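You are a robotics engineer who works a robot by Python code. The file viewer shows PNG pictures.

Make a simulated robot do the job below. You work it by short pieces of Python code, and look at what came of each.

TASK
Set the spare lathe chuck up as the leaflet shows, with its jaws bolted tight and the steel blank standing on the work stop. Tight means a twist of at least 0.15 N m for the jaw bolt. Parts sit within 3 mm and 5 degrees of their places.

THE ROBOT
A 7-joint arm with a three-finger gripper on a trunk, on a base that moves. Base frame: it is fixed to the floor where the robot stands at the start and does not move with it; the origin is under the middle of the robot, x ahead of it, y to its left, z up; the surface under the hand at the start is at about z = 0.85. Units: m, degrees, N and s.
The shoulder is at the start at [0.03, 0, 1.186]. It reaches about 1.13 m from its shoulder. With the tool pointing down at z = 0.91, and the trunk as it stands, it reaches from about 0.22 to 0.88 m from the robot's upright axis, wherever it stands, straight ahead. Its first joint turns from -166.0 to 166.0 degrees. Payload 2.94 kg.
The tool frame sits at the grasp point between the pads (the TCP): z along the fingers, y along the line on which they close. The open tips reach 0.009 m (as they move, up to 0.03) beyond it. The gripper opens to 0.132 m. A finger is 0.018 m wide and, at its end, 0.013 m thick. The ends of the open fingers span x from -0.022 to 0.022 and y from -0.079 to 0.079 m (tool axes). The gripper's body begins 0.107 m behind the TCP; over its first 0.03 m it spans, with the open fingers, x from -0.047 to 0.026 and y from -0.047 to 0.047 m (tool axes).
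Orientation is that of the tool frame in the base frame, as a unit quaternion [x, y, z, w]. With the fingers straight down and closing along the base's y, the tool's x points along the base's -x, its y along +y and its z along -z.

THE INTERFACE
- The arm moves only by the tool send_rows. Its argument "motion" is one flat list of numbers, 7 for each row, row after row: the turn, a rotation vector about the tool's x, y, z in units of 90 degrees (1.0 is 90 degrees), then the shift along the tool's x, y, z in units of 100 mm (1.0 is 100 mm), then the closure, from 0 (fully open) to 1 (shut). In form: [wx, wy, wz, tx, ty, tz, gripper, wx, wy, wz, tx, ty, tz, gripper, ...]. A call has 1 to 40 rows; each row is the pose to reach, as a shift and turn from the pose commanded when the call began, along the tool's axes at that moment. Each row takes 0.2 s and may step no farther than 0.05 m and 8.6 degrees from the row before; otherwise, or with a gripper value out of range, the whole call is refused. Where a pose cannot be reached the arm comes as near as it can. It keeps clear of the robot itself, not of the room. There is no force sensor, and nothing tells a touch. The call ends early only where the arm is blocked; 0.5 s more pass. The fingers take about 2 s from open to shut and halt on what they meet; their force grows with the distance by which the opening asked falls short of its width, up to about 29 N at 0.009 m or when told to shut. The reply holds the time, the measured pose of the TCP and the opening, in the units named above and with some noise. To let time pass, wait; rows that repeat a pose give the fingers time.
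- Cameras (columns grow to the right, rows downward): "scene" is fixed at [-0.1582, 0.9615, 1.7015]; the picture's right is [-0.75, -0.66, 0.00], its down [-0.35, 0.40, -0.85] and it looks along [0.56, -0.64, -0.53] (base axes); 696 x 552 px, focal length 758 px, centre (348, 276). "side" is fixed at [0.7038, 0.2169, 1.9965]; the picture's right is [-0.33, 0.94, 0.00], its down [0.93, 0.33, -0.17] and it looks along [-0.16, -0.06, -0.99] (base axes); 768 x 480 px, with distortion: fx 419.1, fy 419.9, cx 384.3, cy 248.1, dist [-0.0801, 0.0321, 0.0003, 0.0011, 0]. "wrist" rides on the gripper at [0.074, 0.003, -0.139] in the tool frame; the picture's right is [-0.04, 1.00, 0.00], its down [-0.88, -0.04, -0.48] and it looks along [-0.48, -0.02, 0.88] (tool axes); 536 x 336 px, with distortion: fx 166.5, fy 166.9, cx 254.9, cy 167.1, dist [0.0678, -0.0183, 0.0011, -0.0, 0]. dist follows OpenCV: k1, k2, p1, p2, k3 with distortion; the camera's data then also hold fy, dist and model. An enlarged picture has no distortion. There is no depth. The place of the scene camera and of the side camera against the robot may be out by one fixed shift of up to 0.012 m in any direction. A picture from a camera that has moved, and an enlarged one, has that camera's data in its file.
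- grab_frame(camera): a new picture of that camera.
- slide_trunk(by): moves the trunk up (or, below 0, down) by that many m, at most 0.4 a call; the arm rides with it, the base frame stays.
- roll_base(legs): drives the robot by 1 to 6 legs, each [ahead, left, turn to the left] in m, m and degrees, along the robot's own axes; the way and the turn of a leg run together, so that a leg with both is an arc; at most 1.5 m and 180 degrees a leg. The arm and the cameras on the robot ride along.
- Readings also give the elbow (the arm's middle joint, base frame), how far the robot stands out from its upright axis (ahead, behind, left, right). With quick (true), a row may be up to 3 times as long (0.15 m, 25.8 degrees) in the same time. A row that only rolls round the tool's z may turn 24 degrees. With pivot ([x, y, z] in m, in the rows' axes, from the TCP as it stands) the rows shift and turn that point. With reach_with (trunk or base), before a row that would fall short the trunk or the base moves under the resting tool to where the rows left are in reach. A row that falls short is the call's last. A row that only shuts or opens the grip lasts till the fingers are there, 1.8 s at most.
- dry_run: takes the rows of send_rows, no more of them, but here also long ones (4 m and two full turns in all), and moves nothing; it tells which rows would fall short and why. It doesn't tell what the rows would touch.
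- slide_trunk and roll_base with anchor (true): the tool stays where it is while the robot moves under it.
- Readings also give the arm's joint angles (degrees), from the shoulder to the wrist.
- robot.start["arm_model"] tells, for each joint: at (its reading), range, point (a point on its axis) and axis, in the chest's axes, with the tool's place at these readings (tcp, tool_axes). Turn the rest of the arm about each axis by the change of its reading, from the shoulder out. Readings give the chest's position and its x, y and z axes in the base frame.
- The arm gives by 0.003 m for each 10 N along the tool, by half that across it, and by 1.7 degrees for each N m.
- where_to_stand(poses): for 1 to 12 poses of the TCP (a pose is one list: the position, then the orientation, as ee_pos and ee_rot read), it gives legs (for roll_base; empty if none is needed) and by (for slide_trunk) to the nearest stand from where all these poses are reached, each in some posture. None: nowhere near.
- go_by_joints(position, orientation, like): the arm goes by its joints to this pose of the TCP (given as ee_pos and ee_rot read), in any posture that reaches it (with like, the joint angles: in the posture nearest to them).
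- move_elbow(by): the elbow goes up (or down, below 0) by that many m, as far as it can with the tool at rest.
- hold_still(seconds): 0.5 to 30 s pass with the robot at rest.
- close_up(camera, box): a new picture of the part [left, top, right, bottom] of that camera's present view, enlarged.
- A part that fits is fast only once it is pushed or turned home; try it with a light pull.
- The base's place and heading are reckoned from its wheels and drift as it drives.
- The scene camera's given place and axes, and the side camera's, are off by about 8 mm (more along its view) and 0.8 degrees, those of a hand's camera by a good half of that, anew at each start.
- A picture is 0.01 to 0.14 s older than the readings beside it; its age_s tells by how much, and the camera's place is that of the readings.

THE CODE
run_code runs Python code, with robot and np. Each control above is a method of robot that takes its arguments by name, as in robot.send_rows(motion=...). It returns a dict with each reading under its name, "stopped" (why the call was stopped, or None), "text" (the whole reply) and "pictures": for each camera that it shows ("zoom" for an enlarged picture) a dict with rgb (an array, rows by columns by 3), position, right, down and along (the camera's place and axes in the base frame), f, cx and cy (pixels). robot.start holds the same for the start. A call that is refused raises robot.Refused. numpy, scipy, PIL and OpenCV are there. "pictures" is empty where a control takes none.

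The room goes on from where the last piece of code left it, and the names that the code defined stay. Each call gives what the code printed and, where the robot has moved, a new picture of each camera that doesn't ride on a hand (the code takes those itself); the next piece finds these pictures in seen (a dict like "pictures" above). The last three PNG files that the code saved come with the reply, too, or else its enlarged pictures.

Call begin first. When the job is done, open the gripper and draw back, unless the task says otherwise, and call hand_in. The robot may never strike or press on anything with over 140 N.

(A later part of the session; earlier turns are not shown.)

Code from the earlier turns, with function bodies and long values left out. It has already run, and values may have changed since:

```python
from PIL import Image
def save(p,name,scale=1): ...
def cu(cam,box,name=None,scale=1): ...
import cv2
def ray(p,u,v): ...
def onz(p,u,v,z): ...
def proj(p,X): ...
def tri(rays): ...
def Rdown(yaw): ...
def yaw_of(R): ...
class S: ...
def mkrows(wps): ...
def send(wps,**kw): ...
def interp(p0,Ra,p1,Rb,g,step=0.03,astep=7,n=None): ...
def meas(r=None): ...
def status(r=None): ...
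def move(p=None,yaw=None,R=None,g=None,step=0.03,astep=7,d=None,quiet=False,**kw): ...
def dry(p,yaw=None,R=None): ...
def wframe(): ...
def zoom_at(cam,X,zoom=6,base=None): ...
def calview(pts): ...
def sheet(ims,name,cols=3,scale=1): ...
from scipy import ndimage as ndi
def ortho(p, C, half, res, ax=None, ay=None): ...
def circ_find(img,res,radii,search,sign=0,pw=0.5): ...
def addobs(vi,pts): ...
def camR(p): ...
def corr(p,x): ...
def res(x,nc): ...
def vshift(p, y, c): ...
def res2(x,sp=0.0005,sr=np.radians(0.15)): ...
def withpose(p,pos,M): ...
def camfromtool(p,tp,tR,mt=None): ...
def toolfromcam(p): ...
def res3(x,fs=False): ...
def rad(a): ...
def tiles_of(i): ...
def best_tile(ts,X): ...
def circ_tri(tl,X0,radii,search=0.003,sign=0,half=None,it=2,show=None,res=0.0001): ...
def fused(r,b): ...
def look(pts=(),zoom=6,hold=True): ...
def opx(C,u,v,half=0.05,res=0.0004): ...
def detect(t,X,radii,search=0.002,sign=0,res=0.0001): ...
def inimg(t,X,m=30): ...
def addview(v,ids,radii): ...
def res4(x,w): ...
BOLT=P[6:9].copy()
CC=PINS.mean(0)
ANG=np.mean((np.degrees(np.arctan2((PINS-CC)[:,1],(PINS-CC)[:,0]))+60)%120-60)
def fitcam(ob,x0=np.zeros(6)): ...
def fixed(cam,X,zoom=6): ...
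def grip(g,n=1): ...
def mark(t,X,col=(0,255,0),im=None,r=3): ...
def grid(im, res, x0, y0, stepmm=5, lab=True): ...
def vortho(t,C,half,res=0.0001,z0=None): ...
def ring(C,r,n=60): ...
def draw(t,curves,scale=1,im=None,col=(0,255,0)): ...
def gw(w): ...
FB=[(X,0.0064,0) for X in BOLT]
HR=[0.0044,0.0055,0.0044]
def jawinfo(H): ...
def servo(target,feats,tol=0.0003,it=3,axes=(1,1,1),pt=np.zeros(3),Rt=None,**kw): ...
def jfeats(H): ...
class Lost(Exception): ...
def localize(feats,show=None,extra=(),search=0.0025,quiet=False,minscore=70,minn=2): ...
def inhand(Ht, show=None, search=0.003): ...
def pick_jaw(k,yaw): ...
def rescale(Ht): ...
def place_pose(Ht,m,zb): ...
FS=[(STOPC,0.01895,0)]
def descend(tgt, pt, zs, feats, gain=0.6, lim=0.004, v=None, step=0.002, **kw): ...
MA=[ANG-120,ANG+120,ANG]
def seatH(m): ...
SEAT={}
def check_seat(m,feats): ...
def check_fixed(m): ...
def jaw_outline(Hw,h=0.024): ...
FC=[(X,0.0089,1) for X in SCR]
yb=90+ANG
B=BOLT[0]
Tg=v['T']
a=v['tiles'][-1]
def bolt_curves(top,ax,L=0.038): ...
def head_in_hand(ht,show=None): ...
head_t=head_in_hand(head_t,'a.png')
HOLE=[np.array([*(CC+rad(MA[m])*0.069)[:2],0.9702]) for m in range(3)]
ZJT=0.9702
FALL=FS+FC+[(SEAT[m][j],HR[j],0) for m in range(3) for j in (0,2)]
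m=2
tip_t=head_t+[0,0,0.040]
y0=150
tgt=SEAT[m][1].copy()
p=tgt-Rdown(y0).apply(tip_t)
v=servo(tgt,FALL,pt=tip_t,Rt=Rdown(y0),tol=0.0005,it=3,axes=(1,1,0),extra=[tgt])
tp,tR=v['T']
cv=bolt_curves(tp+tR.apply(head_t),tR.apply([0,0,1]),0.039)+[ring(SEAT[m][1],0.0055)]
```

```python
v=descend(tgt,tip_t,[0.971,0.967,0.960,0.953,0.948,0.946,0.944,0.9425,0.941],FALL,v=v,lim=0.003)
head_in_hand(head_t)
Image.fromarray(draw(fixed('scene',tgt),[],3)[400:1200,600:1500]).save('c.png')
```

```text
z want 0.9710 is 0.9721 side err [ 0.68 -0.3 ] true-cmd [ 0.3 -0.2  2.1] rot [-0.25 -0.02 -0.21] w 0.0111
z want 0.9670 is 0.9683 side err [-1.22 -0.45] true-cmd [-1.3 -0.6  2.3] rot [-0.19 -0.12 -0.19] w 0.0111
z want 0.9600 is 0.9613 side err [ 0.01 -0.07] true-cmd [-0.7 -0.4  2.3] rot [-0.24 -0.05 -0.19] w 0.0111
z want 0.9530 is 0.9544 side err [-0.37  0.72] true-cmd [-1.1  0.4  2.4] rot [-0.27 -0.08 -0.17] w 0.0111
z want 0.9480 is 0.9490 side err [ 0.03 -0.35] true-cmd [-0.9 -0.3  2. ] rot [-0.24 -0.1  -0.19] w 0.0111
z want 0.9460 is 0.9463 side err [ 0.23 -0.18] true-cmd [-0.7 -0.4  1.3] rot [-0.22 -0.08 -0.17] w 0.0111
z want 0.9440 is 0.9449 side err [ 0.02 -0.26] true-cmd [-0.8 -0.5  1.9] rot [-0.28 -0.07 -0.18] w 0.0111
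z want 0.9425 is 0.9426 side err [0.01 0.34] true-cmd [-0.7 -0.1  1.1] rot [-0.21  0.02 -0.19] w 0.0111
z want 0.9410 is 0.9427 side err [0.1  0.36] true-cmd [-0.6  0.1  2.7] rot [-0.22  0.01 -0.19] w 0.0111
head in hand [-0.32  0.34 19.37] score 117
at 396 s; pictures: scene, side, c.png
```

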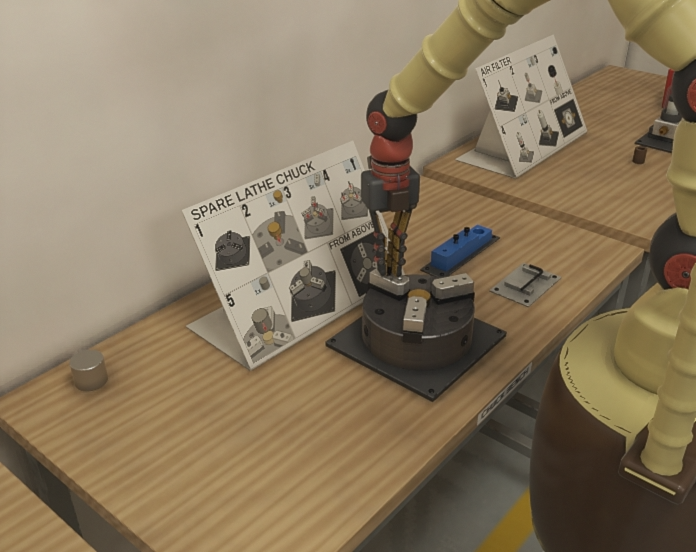

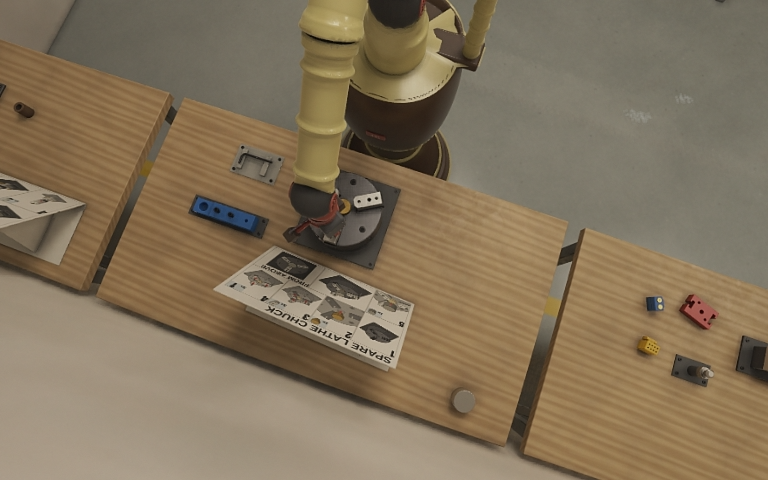

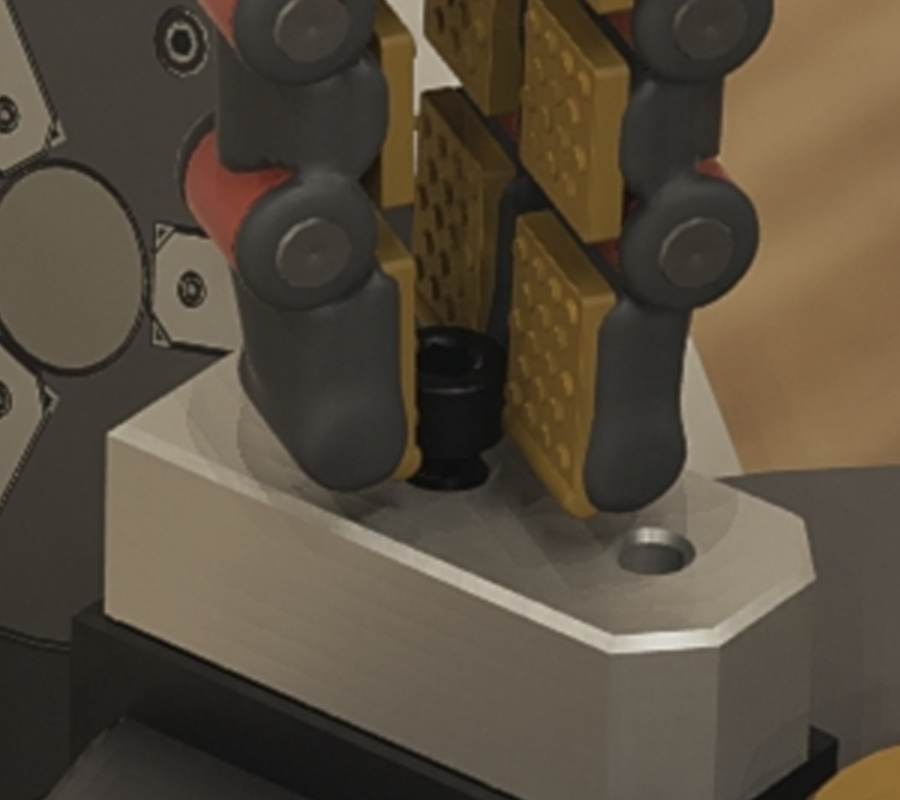

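```python
PITCH=0.00125
S.yaw=150
def turn_to(y1,axis_cmd,z1,g=None,astep=8,off=None):
    # roll about the vertical line through axis_cmd (commanded), from S.yaw to y1
    off=head_t*[1,1,0] if off is None else off
    g=S.g if g is None else g; y0=S.yaw; z0=S.p[2]; n=max(1,int(np.ceil(abs(y1-y0)/astep))); w=[]
    for i in range(1,n+1):
        y=y0+(y1-y0)*i/n; R=Rdown(y); q=np.array([axis_cmd[0],axis_cmd[1],z0+(z1-z0)*i/n])-R.apply(off); w.append((q,R,g))
    for i in range(0,len(w),20):
        r=send(w[i:i+20])
        if r['stopped']: raise Lost('stopped')
    S.yaw=y1
def report(m,feats=None,extra=()):
    v=localize(feats or FALL,quiet=True,extra=extra); tp,tR=v['T']; X=tp+tR.apply(head_t)
    print('yaw %d head z %.4f'%(S.yaw,X[2]),'side',((X-SEAT[m][1])[:2]*1000).round(2),'true-cmd',((tp-S.p)*1000).round(1),'rot',(tR*S.R.inv()).as_rotvec(degrees=True).round(2),'w',S.last['grip_width'],'n',len(v['e']),'J7',S.last['joint angles'][6])
    return v
axis=SEAT[m][1]+[0.0007,-0.0002,0]
for y in (90,30,-30,-90,-150):
    turn_to(y,axis,S.p[2]-PITCH*60/360); v=report(m)
head_in_hand(head_t,'a.png')
Image.fromarray(draw(fixed('scene',tgt),[],3)[400:1200,600:1500]).save('c.png')
```

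```text
yaw 90 head z 0.9823 side [-0.06  0.38] true-cmd [-0.8  0.6  2.5] rot [ 0.06 -0.21 -0.04] w 0.0111 n 7 J7 -89.2
yaw 30 head z 0.9820 side [0.03 0.38] true-cmd [-0.7  0.6  2.4] rot [-0.15 -0.19 -0.09] w 0.0111 n 7 J7 -28.9
yaw -30 head z 0.9816 side [-0.01  0.36] true-cmd [-0.7  0.6  2.3] rot [-0.24  0.06 -0.05] w 0.0111 n 8 J7 31.4
yaw -90 head z 0.9815 side [-0.05  0.37] true-cmd [-0.7  0.6  2.3] rot [-0.19  0.23  0.17] w 0.0111 n 7 J7 91.1
yaw -150 head z 0.9813 side [-0.13  0.41] true-cmd [-0.8  0.7  2.3] rot [-0.16  0.18 -0.11] w 0.0111 n 5 J7 151.3
head in hand [-0.32  0.34 19.37] score 121
at 409 s; pictures: scene, side, a.png, c.png
```

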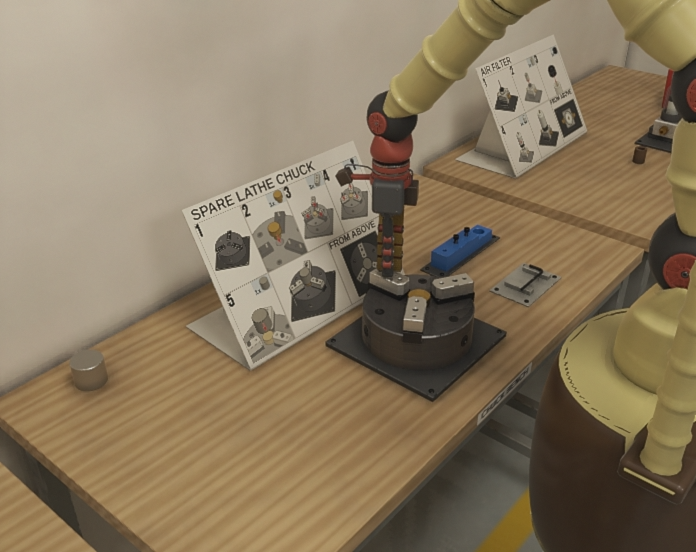

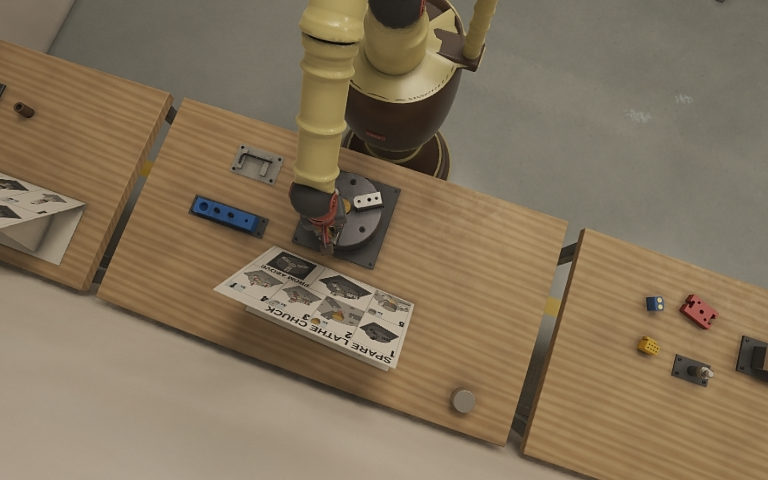

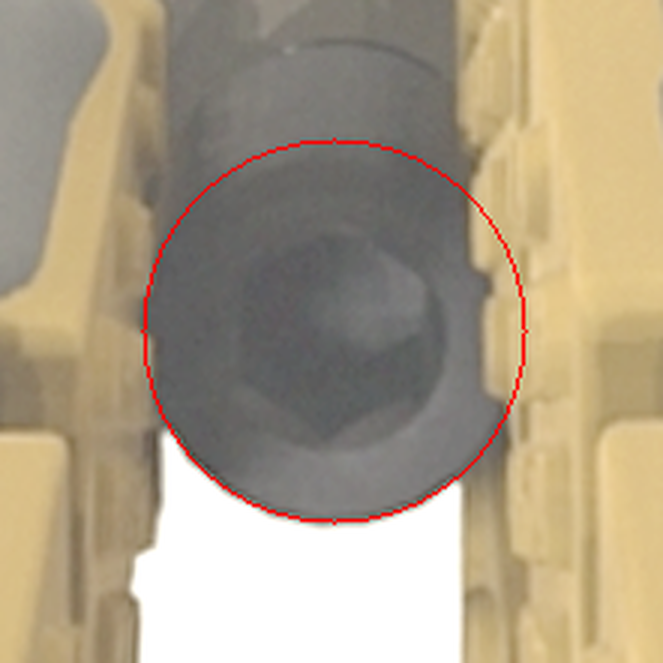

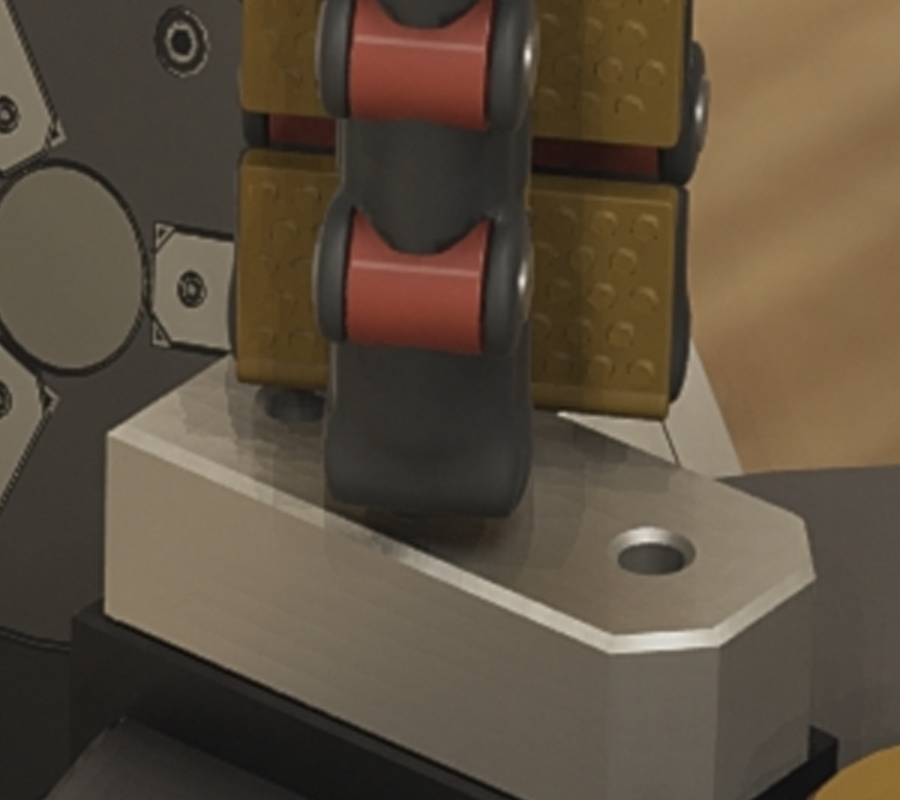

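```python
def hexangle(t,X,show=None):
    im,G=ortho(t,X,0.008,0.00005,[1,0,0],[0,-1,0]); g_=im.astype('float32').mean(2); g_=ndi.gaussian_filter(g_,1.5)
    gy,gx=np.gradient(g_); n=160; best=[]
    for a in range(60):
        s=0
        for k in range(6):
            th=np.radians(a+60*k); nn=np.array([np.cos(th),-np.sin(th)]); tt=np.array([nn[1],-nn[0]]); u=np.linspace(-1.3,1.3,14)*20
            sc=[]
            for d in (58,60,62,64):
                P=n+nn[:,None]*d+tt[:,None]*u
                sc.append(np.abs(np.mean(ndi.map_coordinates(gx,P[::-1],order=1)*nn[0]+ndi.map_coordinates(gy,P[::-1],order=1)*nn[1])))
            s+=max(sc)
        best.append(s)
    a=int(np.argmax(best))
    im=np.clip((im/255.)**0.6*255*2.0,0,255).astype('uint8')
    pts=np.array([[n+np.cos(np.radians(a+30+60*k))*110,n-np.sin(np.radians(a+30+60*k))*110] for k in range(6)])
    for q in pts: cv2.circle(im,(int(q[0]),int(q[1])),3,(255,0,0),-1)
    return a,im
def bolt_state(m,zg,feats=None):
    # head top from the wrist picture and the known axis
    X0=np.array([*HOLE[m][:2],zg]); v=localize(feats or FALL,quiet=True,extra=[X0]); t=v['tiles'][-1]
    tb=dict(t); tb['rgb']=np.clip((t['rgb']/255.)**0.5*255*1.3,0,255).astype('uint8')
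    uv,Xp,b=detect(tb,X0,[0.0064],search=0.002,res=0.0001)
    X,e=tri([ray(t,*uv),(X0,np.array([0,0,1.]))])
    a,im=hexangle(t,Xp)
    return v,X[2],a,im,e[0]
HEXIMS=[]
def regrip(m,zg,y0=150):
    global head_t
    grip(gw(0.023),1)
    move(d=[0,0,0.004],quiet=True)
    w=[]; n=int(np.ceil(abs(y0-S.yaw)/20))
    for i in range(1,n+1): w.append((S.p,Rdown(S.yaw+(y0-S.yaw)*i/n),S.g))
    send(w); S.yaw=y0
    v,zt,a,im,e=bolt_state(m,zg); HEXIMS.append(im); print('free bolt: top %.4f hex %d miss %.2f'%(zt,a,e*1000))
    head_t=np.array([-0.0003,0.0003,0.0204])
    tp,tR=v['T']; bias=tp-S.p
    move(np.array([*HOLE[m][:2],zt])-S.R.apply(head_t)-bias,quiet=True)
    v=localize(FALL,quiet=True); tp,tR=v['T']; e=np.array([*HOLE[m][:2],zt])-(tp+tR.apply(head_t))
    if np.linalg.norm(e)>0.0008:
        move(d=e*0.7,quiet=True); v=localize(FALL,quiet=True); tp,tR=v['T']; e=np.array([*HOLE[m][:2],zt])-(tp+tR.apply(head_t))
    print('regrip err',(e*1000).round(2)); head_t[2]=tp[2]-zt
    grip(gw(0.016)); grip(1.0)
    report(m)
    return zt
def stroke(m,ys=(90,30,-30,-90,-150),follow=True):
    axis=S.p+S.R.apply(head_t*[1,1,0])
    for y in ys:
        turn_to(y,axis,S.p[2]-(PITCH*(S.yaw-y)/360 if follow else 0)); v=report(m)
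    tp,tR=v['T']; return (tp+tR.apply(head_t))[2]
zt=regrip(m,0.9813); zt=stroke(m)
zt=regrip(m,zt); zt=stroke(m)
sheet(HEXIMS,'a.png')
```

```text
g 0.8257575757575758 w 0.0231 t 409.7
free bolt: top 0.9811 hex 56 miss 0.14
regrip err [ 0.25  0.23 -0.27]
g 0.8787878787878788 w 0.0158 t 416.0
g 1.0 w 0.0111 t 416.9
yaw 150 head z 0.9807 side [-0.04  0.38] true-cmd [-0.1  0.4  1.6] rot [ 0.06 -0.03  0.08] w 0.0111 n 5 J7 -149.2
yaw 90 head z 0.9802 side [-0.08  0.44] true-cmd [-0.2  0.4  1.3] rot [ 0.39 -0.16 -0.23] w 0.0111 n 7 J7 -89.5
yaw 30 head z 0.9801 side [-0.01  0.31] true-cmd [-0.2  0.4  1.5] rot [-0.14 -0.17 -0.26] w 0.0111 n 7 J7 -28.6
yaw -30 head z 0.9796 side [-0.03  0.31] true-cmd [-0.1  0.4  1.2] rot [0.03 0.08 0.02] w 0.0111 n 8 J7 30.7
yaw -90 head z 0.9796 side [0.02 0.43] true-cmd [-0.1  0.6  1.4] rot [-0.18  0.06  0.13] w 0.0111 n 8 J7 91.1
yaw -150 head z 0.9794 side [-0.13  0.28] true-cmd [-0.2  0.3  1.3] rot [ 0.07  0.01 -0.23] w 0.0111 n 5 J7 151.0
g 0.8257575757575758 w 0.0231 t 430.4
free bolt: top 0.9802 hex 57 miss 0.12
regrip err [0.02 0.45 0.17]
g 0.8787878787878788 w 0.0158 t 436.8
g 1.0 w 0.0113 t 438.0
yaw 150 head z 0.9805 side [0.04 0.43] true-cmd [-0.1 -0.3  2.5] rot [-0.16  0.04 -0.02] w 0.0113 n 5 J7 -148.8
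yaw 90 head z 0.9802 side [0.   0.43] true-cmd [-0.1 -0.3  2.4] rot [-0.24 -0.12 -0.11] w 0.0113 n 7 J7 -88.4
yaw 30 head z 0.9801 side [0.03 0.1 ] true-cmd [-0.1 -0.7  2.4] rot [-0.2  -0.21 -0.05] w 0.009 n 7 J7 -28.6
yaw -30 head z 0.9798 side [-0.22  0.18] true-cmd [-0.3 -0.6  2.3] rot [-0.25  0.01 -0.1 ] w 0.009 n 8 J7 31.5
yaw -90 head z 0.9800 side [-0.29  0.46] true-cmd [-0.4 -0.3  2.7] rot [-0.36  0.   -0.16] w 0.009 n 8 J7 91.8
yaw -150 head z 0.9807 side [-0.2   0.49] true-cmd [-0.3 -0.3  3.7] rot [-0.24 -0.12 -0.45] w 0.009 n 5 J7 152.0
at 451 s; pictures: scene, side, a.png
```

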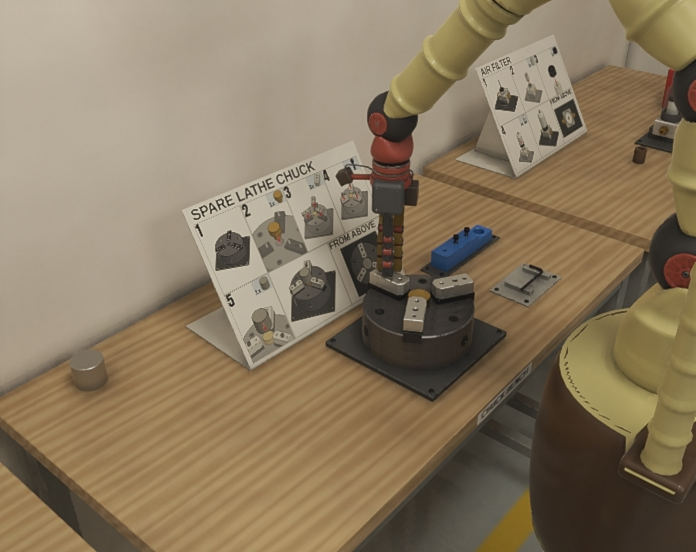

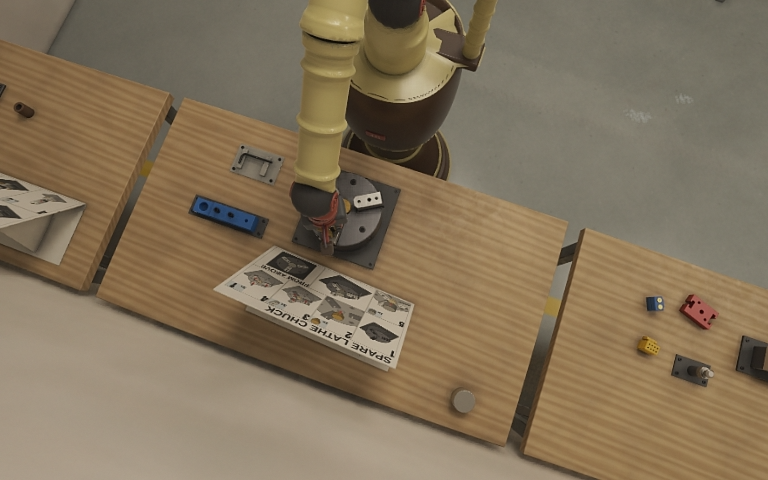

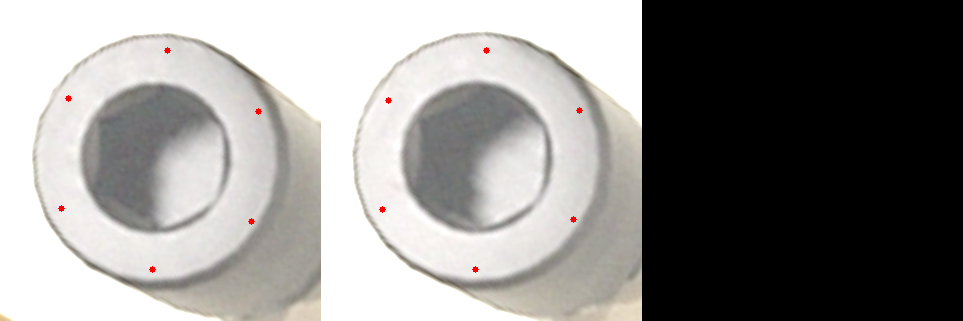

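```python
X0=np.array([*HOLE[m][:2],0.979]); v=localize(FALL,extra=[X0])
Image.fromarray(draw(v['tiles'][-1],[ring(X0,0.0064)],2)).save('a.png')
Image.fromarray(draw(fixed('scene',X0),[],3)[400:1200,600:1500]).save('b.png')
print(S.last['text'])
```

```text
loc [0.537 0.011 1.001] true-cmd [-0.27 -0.26  3.72] rot [-0.24 -0.12 -0.45] keep [0 1 0 0 1 1 1 1 0 0] res px [0.4 0.2 0.2 0.3 0.3] vs reading [ 0.5 -0.2 -0.3]
clock: 451.3
ee_pos: [0.5365, 0.0125, 1.0014]
ee_rot: [0.967, 0.255, 0.001, 0.002]
grip_width: 0.009
joint angles: [-1.4, 6.4, 34.7, 98.9, -0.3, 39.6, 152.0]
elbow: [0.2332, 0.0063, 1.5647]
trunk travel left (down, up): [-0.258, 0.282]
robot x, y, heading: [-0.0007, 0.0019, -0.3]
stands out: [0.625, 0.27, 0.275, 0.27]
chest position: [0.0048, 0.0011, 1.1967]
chest axes: [[1.0, 0.0, -0.0041], [0.0, 1.0, -0.0008], [0.0041, 0.0008, 1.0]]
at 451 s; pictures: scene, side, a.png, b.png
```

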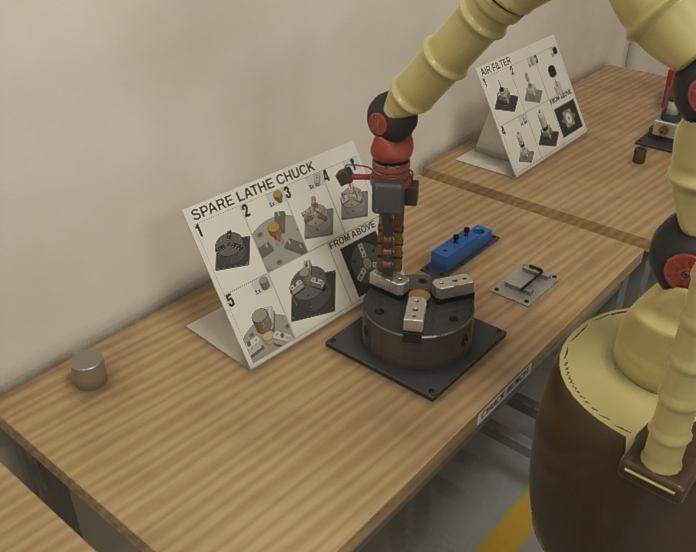

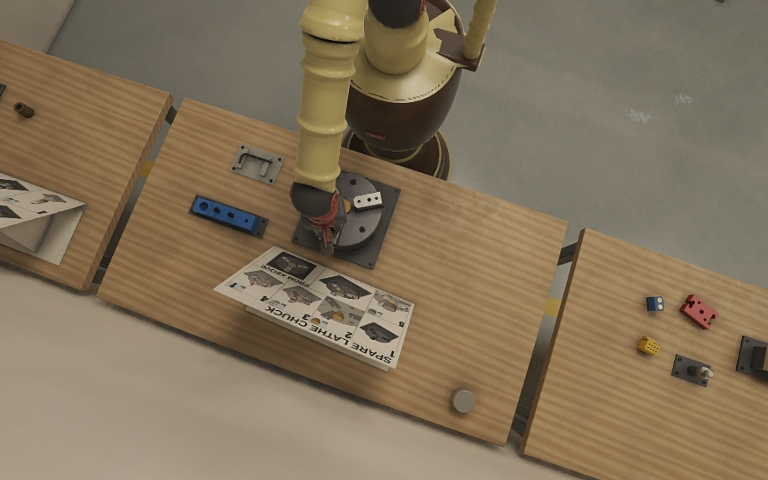

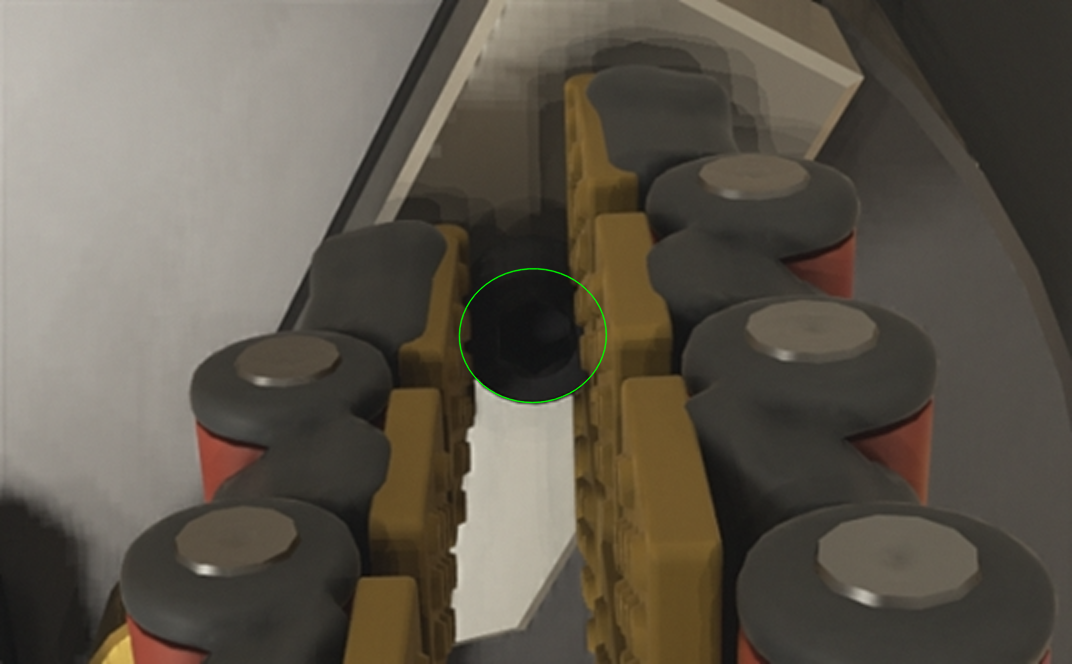

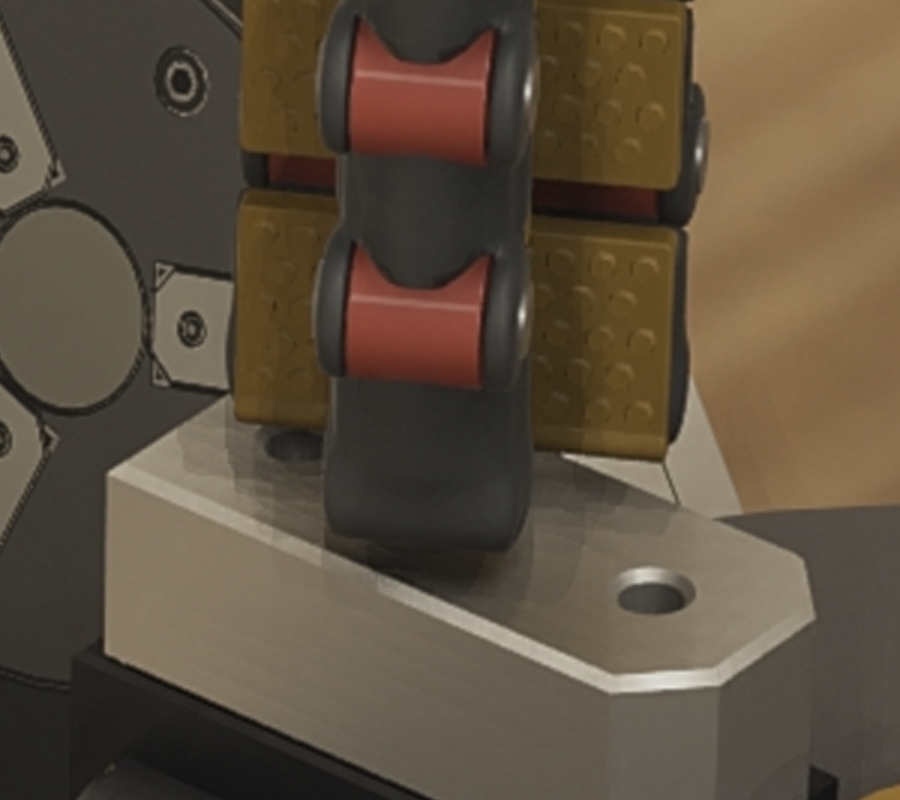

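```python
def unwind(m,zg,y0=150):
    grip(gw(0.023),1)
    move(d=[0,0,0.004],quiet=True)
    w=[]; n=int(np.ceil(abs(y0-S.yaw)/20))
    for i in range(1,n+1): w.append((S.p,Rdown(S.yaw+(y0-S.yaw)*i/n),S.g))
    if w: send(w)
    S.yaw=y0
    v,zt,a,im,e=bolt_state(m,zg); HEXIMS.append(im); print('free bolt: top %.4f hex %d miss %.2f'%(zt,a,e*1000))
    return v,zt
v,zt=unwind(m,0.979)
sheet(HEXIMS,'a.png')
X0=np.array([*HOLE[m][:2],zt])
Image.fromarray(draw(fixed('scene',X0),[ring(X0,0.0064)],4)[800:1400,1000:1800]).save('b.png')
```

```text
g 0.8257575757575758 w 0.0225 t 452.3
free bolt: top 0.9794 hex 0 miss 0.13
at 457 s; pictures: scene, side, a.png, b.png
```

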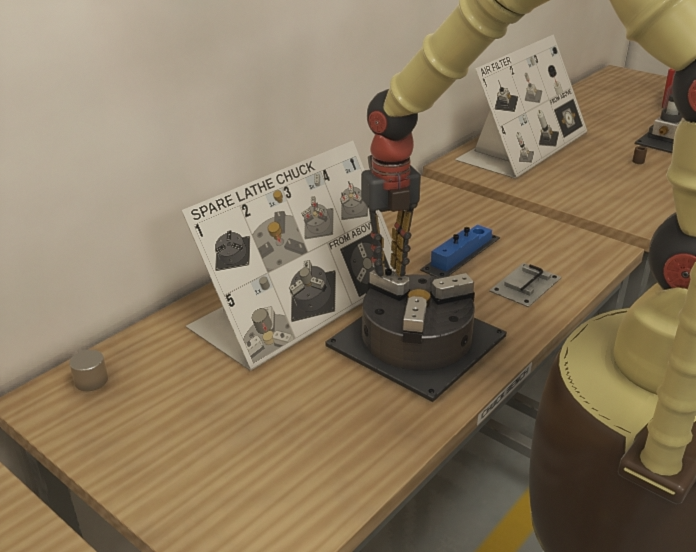

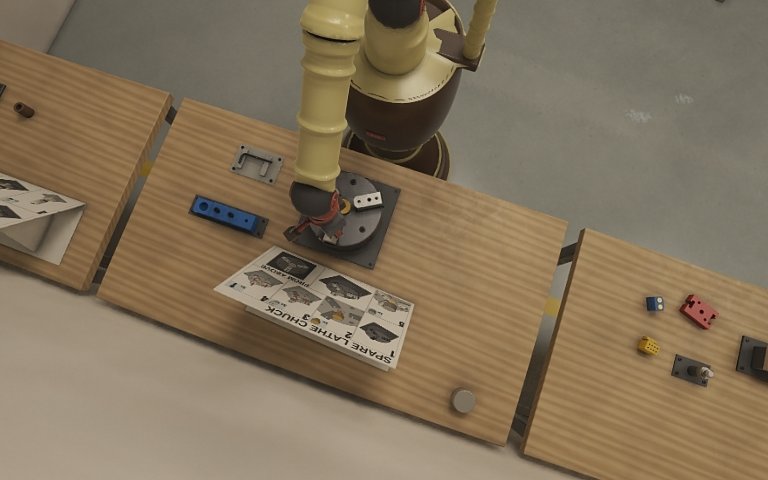

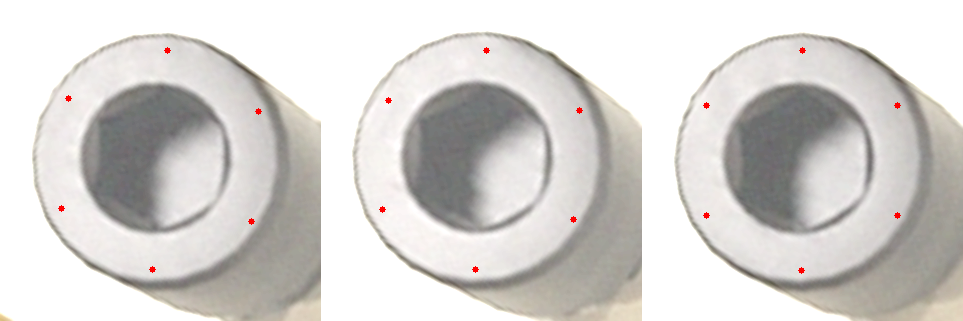

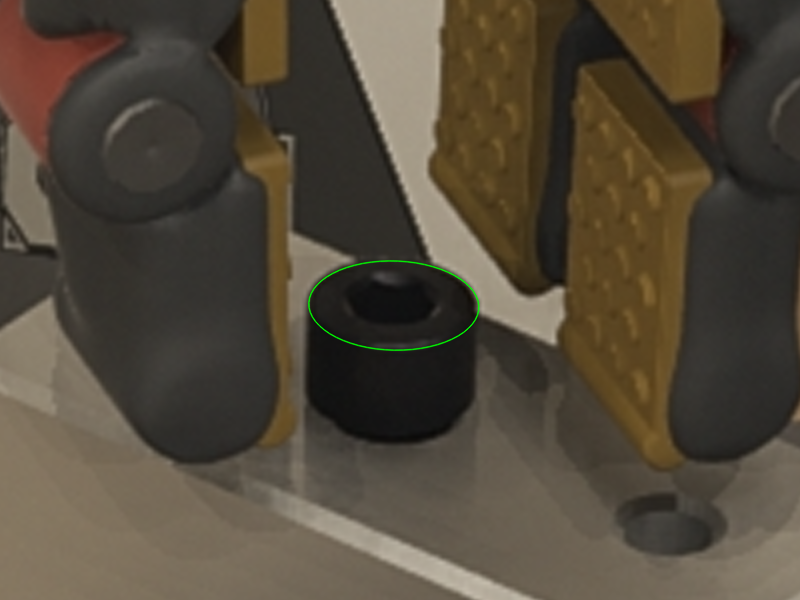

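```python
def take(m,v,zt,hz=0.0198):
    global head_t
    head_t=np.array([-0.0003,0.0003,hz]); T=np.array([*HOLE[m][:2],zt])
    tp,tR=v['T']; bias=tp-S.p
    move(T-S.R.apply(head_t)-bias+[0,0,0.0007],quiet=True)
    grip(gw(0.017))
    for i in range(4):
        v=localize(FALL,quiet=True); tp,tR=v['T']; e=T-(tp+tR.apply(head_t))
        if np.linalg.norm(e)<0.0007 or i==3: break
        move(d=e*0.7,quiet=True)
    print('regrip err',(e*1000).round(2)); head_t[2]=tp[2]-zt
    grip(1.0); report(m)
take(m,v,zt); zt=stroke(m,ys=range(120,-151,-30))
v,zt=unwind(m,0.9785)
sheet(HEXIMS[-3:],'a.png')
X0=np.array([*HOLE[m][:2],zt])
Image.fromarray(draw(fixed('scene',X0),[ring(X0,0.0064)],4)[800:1400,1000:1800]).save('b.png')
```

```text
g 0.8712121212121212 w 0.0163 t 458.1
regrip err [-0.11  0.47  0.12]
g 1.0 w 0.0111 t 459.8
yaw 150 head z 0.9799 side [0.11 0.38] true-cmd [-1.2  0.2  2.3] rot [-0.06 -0.05 -0.23] w 0.0111 n 5 J7 -148.7
yaw 120 head z 0.9797 side [0.09 0.34] true-cmd [-1.2  0.1  2.2] rot [-0.08  0.11  0.18] w 0.0111 n 7 J7 -119.1
yaw 90 head z 0.9798 side [-0.03  0.27] true-cmd [-1.3  0.1  2.4] rot [-0.06 -0.02  0.09] w 0.0111 n 7 J7 -89.1
yaw 60 head z 0.9798 side [-0.02  0.31] true-cmd [-1.3  0.1  2.5] rot [-0.14  0.04 -0.02] w 0.0103 n 8 J7 -59.0
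yaw 30 head z 0.9797 side [-0.03  0.18] true-cmd [-1.3  0.1  2.5] rot [-0.31 -0.03 -0.32] w 0.0094 n 8 J7 -28.3
yaw 0 head z 0.9795 side [-0.06  0.18] true-cmd [-1.2 -0.   2.4] rot [-0.09  0.32  0.06] w 0.0091 n 9 J7 0.9
yaw -30 head z 0.9792 side [-0.23  0.15] true-cmd [-1.4 -0.1  2.3] rot [-0.07  0.24 -0.09] w 0.0091 n 8 J7 31.1
yaw -60 head z 0.9793 side [-0.25  0.3 ] true-cmd [-1.5  0.2  2.5] rot [-0.31  0.17 -0.14] w 0.0091 n 8 J7 61.6
yaw -90 head z 0.9795 side [-0.18  0.42] true-cmd [-1.3  0.3  2.7] rot [-0.2   0.42  0.12] w 0.0091 n 8 J7 91.1
yaw -120 head z 0.9795 side [-0.17  0.42] true-cmd [-1.3  0.2  2.9] rot [ 0.1   0.48 -0.24] w 0.0091 n 6 J7 121.0
yaw -150 head z 0.9800 side [-0.17  0.51] true-cmd [-1.4  0.3  3.4] rot [-0.03  0.27 -0.34] w 0.0091 n 5 J7 151.3
g 0.8257575757575758 w 0.0226 t 478.1
free bolt: top 0.9780 hex 0 miss 0.12
at 483 s; pictures: scene, side, a.png, b.png
```

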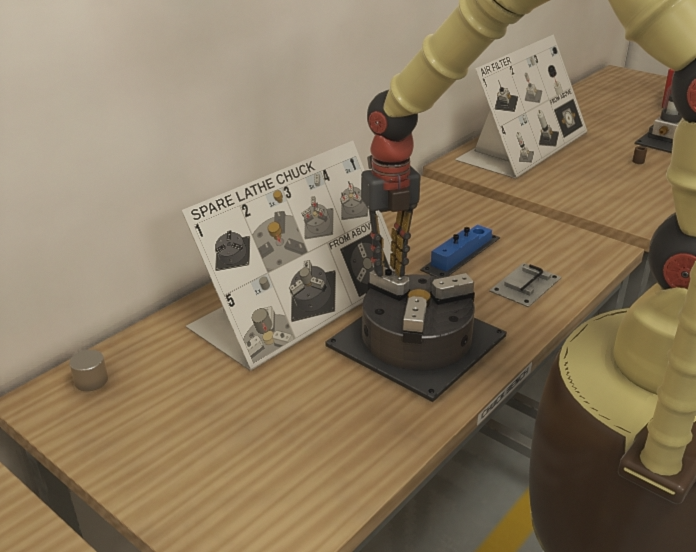

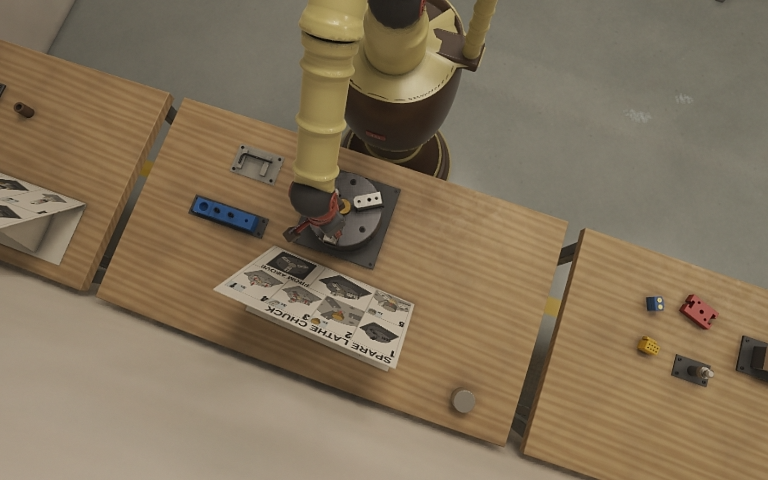

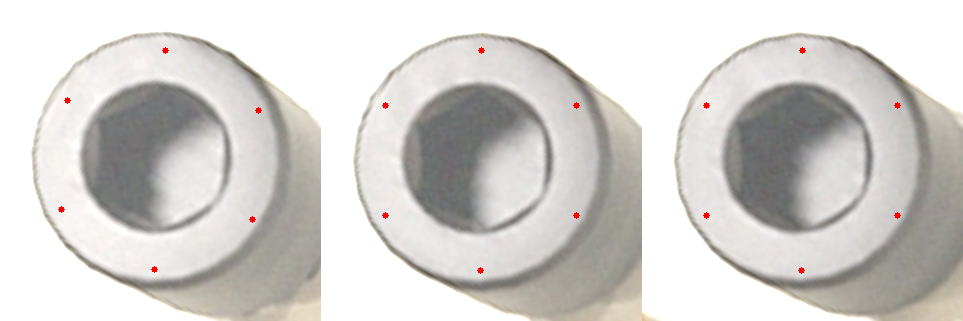

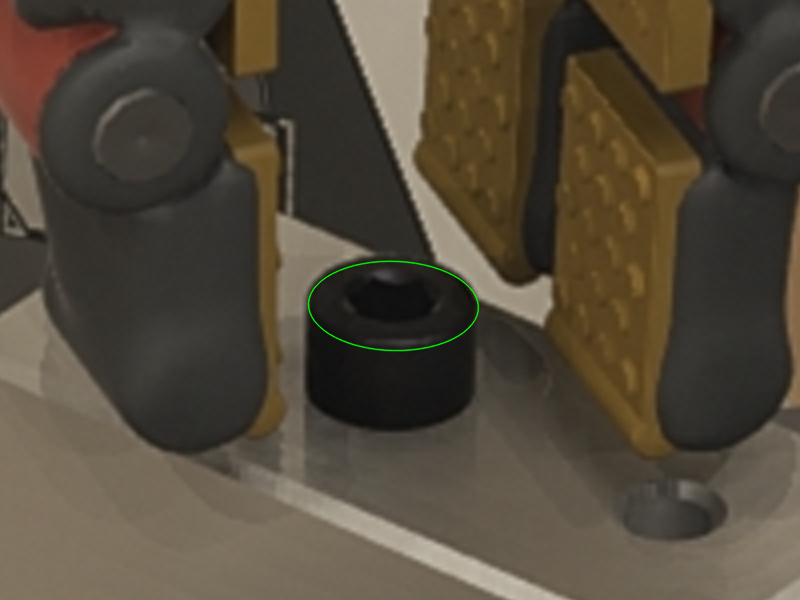

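```python
LOG=[]
def report(m,feats=None,extra=()):
    v=localize(feats or FALL,quiet=True,extra=extra); tp,tR=v['T']; X=tp+tR.apply(head_t)
    rot=(tR*S.R.inv()).as_rotvec(degrees=True); LOG.append((S.yaw,rot[2],S.last['grip_width']))
    print('yaw %d head z %.4f'%(S.yaw,X[2]),'side',((X-HOLE[m])[:2]*1000).round(2),'true-cmd',((tp-S.p)*1000).round(1),'rot',rot.round(2),'w',S.last['grip_width'],'n',len(v['e']))
    return v
take(m,v,0.9783,hz=0.0200); zt=stroke(m,ys=range(135,14,-15),follow=False)
v,zt=unwind(m,0.9783)
sheet(HEXIMS[-3:],'a.png')
X0=np.array([*HOLE[m][:2],zt])
Image.fromarray(draw(fixed('scene',X0),[ring(X0,0.0064)],4)[800:1400,1000:1800]).save('b.png')
```

```text
g 0.8712121212121212 w 0.0169 t 484.8
regrip err [-0.07  0.39 -0.31]
g 1.0 w 0.0097 t 486.3
yaw 150 head z 0.9794 side [0.39 0.3 ] true-cmd [-0.4 -0.   2.8] rot [-0.17  0.    0.18] w 0.0092 n 5
yaw 135 head z 0.9798 side [0.4  0.26] true-cmd [-0.4 -0.1  3.2] rot [-0.17 -0.04  0.24] w 0.0092 n 7
yaw 120 head z 0.9796 side [0.42 0.22] true-cmd [-0.4 -0.1  3. ] rot [-0.24  0.01  0.07] w 0.0092 n 7
yaw 105 head z 0.9796 side [0.38 0.1 ] true-cmd [-0.4 -0.2  3. ] rot [-0.15  0.04 -0.05] w 0.0092 n 8
yaw 90 head z 0.9795 side [0.3  0.02] true-cmd [-0.5 -0.4  2.9] rot [-0.01 -0.04 -0.13] w 0.0092 n 7
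yaw 75 head z 0.9796 side [0.34 0.04] true-cmd [-0.5 -0.3  3. ] rot [-0.18 -0.22  0.28] w 0.0092 n 8
yaw 60 head z 0.9796 side [ 0.26 -0.  ] true-cmd [-0.6 -0.3  2.9] rot [-0.26 -0.23 -0.07] w 0.0092 n 8
yaw 45 head z 0.9796 side [ 0.23 -0.07] true-cmd [-0.6 -0.4  2.9] rot [-0.21 -0.2  -0.13] w 0.0092 n 8
yaw 30 head z 0.9795 side [ 0.13 -0.14] true-cmd [-0.7 -0.5  2.8] rot [-0.11 -0.19  0.1 ] w 0.0092 n 7
yaw 15 head z 0.9795 side [ 0.12 -0.09] true-cmd [-0.7 -0.4  2.8] rot [-0.07 -0.09 -0.07] w 0.0092 n 8
g 0.8257575757575758 w 0.0237 t 499.2
free bolt: top 0.9778 hex 46 miss 0.12
at 502 s; pictures: scene, side, a.png, b.png
```

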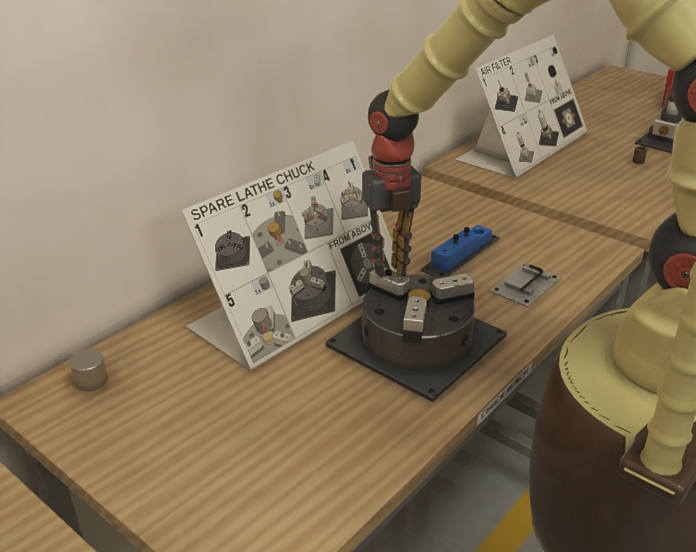

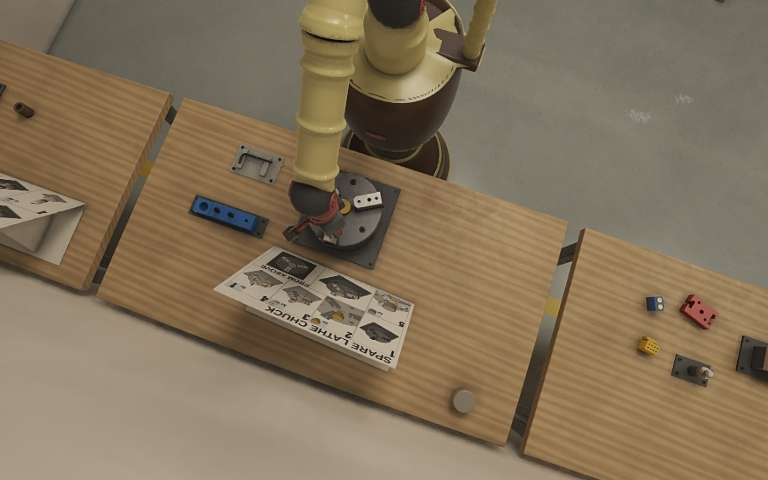

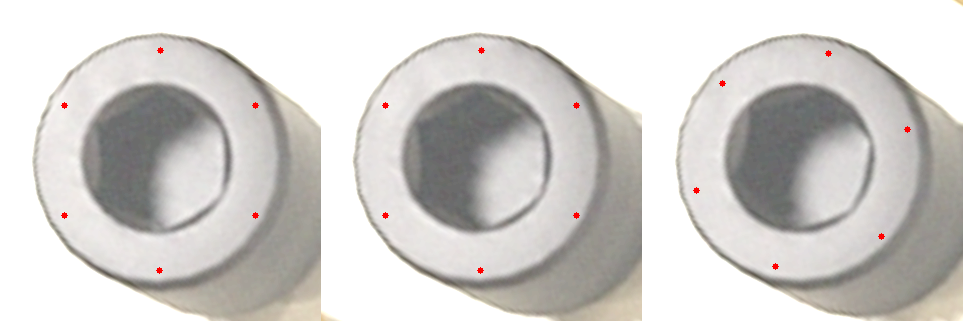

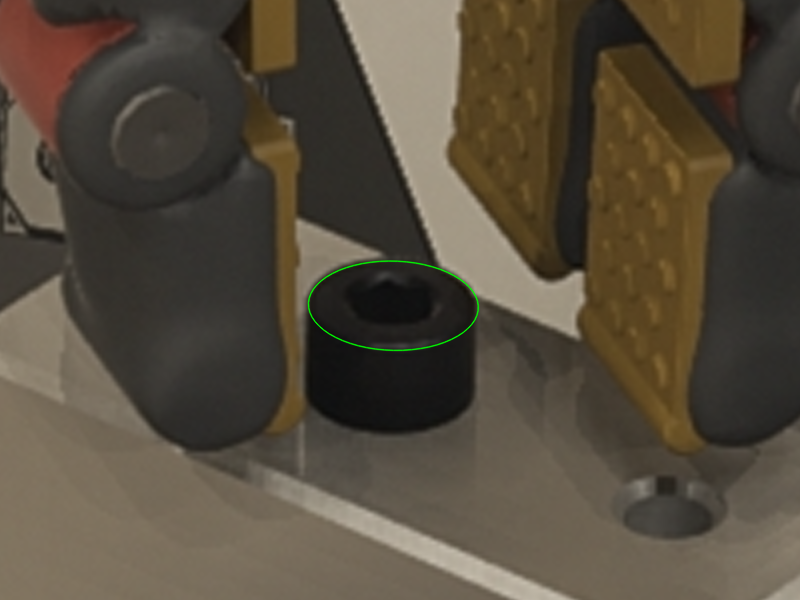

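```python
take(m,v,0.9778,hz=0.0200); zt=stroke(m,ys=range(130,-21,-15),follow=False)
v,zt=unwind(m,0.9778)
sheet(HEXIMS[-3:],'a.png')
X0=np.array([*HOLE[m][:2],zt])
Image.fromarray(draw(fixed('scene',X0),[ring(X0,0.0064)],4)[800:1400,1000:1800]).save('b.png')
```

```text
g 0.8712121212121212 w 0.0176 t 503.5
regrip err [ 0.08  0.08 -0.23]
g 1.0 w 0.0112 t 505.0
yaw 150 head z 0.9780 side [0.07 0.19] true-cmd [-1.4 -0.5  1.5] rot [-0.39  0.16 -0.08] w 0.0112 n 5
yaw 130 head z 0.9779 side [0.18 0.65] true-cmd [-1.3 -0.1  1.4] rot [-0.19  0.03  0.01] w 0.0104 n 6
yaw 115 head z 0.9778 side [0.3  0.62] true-cmd [-1.2 -0.2  1.3] rot [-0.1   0.15 -0.06] w 0.0104 n 8
yaw 100 head z 0.9779 side [0.48 0.53] true-cmd [-1.  -0.3  1.4] rot [-0.06  0.12  0.1 ] w 0.0104 n 8
yaw 85 head z 0.9779 side [0.6  0.31] true-cmd [-0.9 -0.6  1.4] rot [0.01 0.01 0.16] w 0.0104 n 8
yaw 70 head z 0.9787 side [0.34 0.02] true-cmd [-1.3 -0.8  2.2] rot [-0.02 -0.32 -0.07] w 0.0093 n 8
yaw 55 head z 0.9791 side [ 0.28 -0.  ] true-cmd [-1.3 -0.8  2.6] rot [-0.12 -0.3   0.03] w 0.0093 n 8
yaw 40 head z 0.9793 side [ 0.21 -0.11] true-cmd [-1.4 -1.   2.8] rot [-0.04 -0.24 -0.05] w 0.0093 n 8
yaw 25 head z 0.9793 side [ 0.2  -0.19] true-cmd [-1.3 -1.1  2.8] rot [ 0.01  0.03 -0.06] w 0.0093 n 8
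yaw 10 head z 0.9792 side [ 0.06 -0.13] true-cmd [-1.4 -0.9  2.7] rot [-0.29  0.09  0.  ] w 0.01 n 8
yaw -5 head z 0.9794 side [-0.05 -0.2 ] true-cmd [-1.5 -1.   2.8] rot [-0.26  0.13  0.33] w 0.01 n 8
yaw -20 head z 0.9793 side [-0.41 -0.03] true-cmd [-1.8 -0.8  2.8] rot [-0.31  0.23  0.2 ] w 0.0105 n 7
g 0.8257575757575758 w 0.0232 t 520.2
free bolt: top 0.9773 hex 23 miss 0.12
at 523 s; pictures: scene, side, a.png, b.png
```

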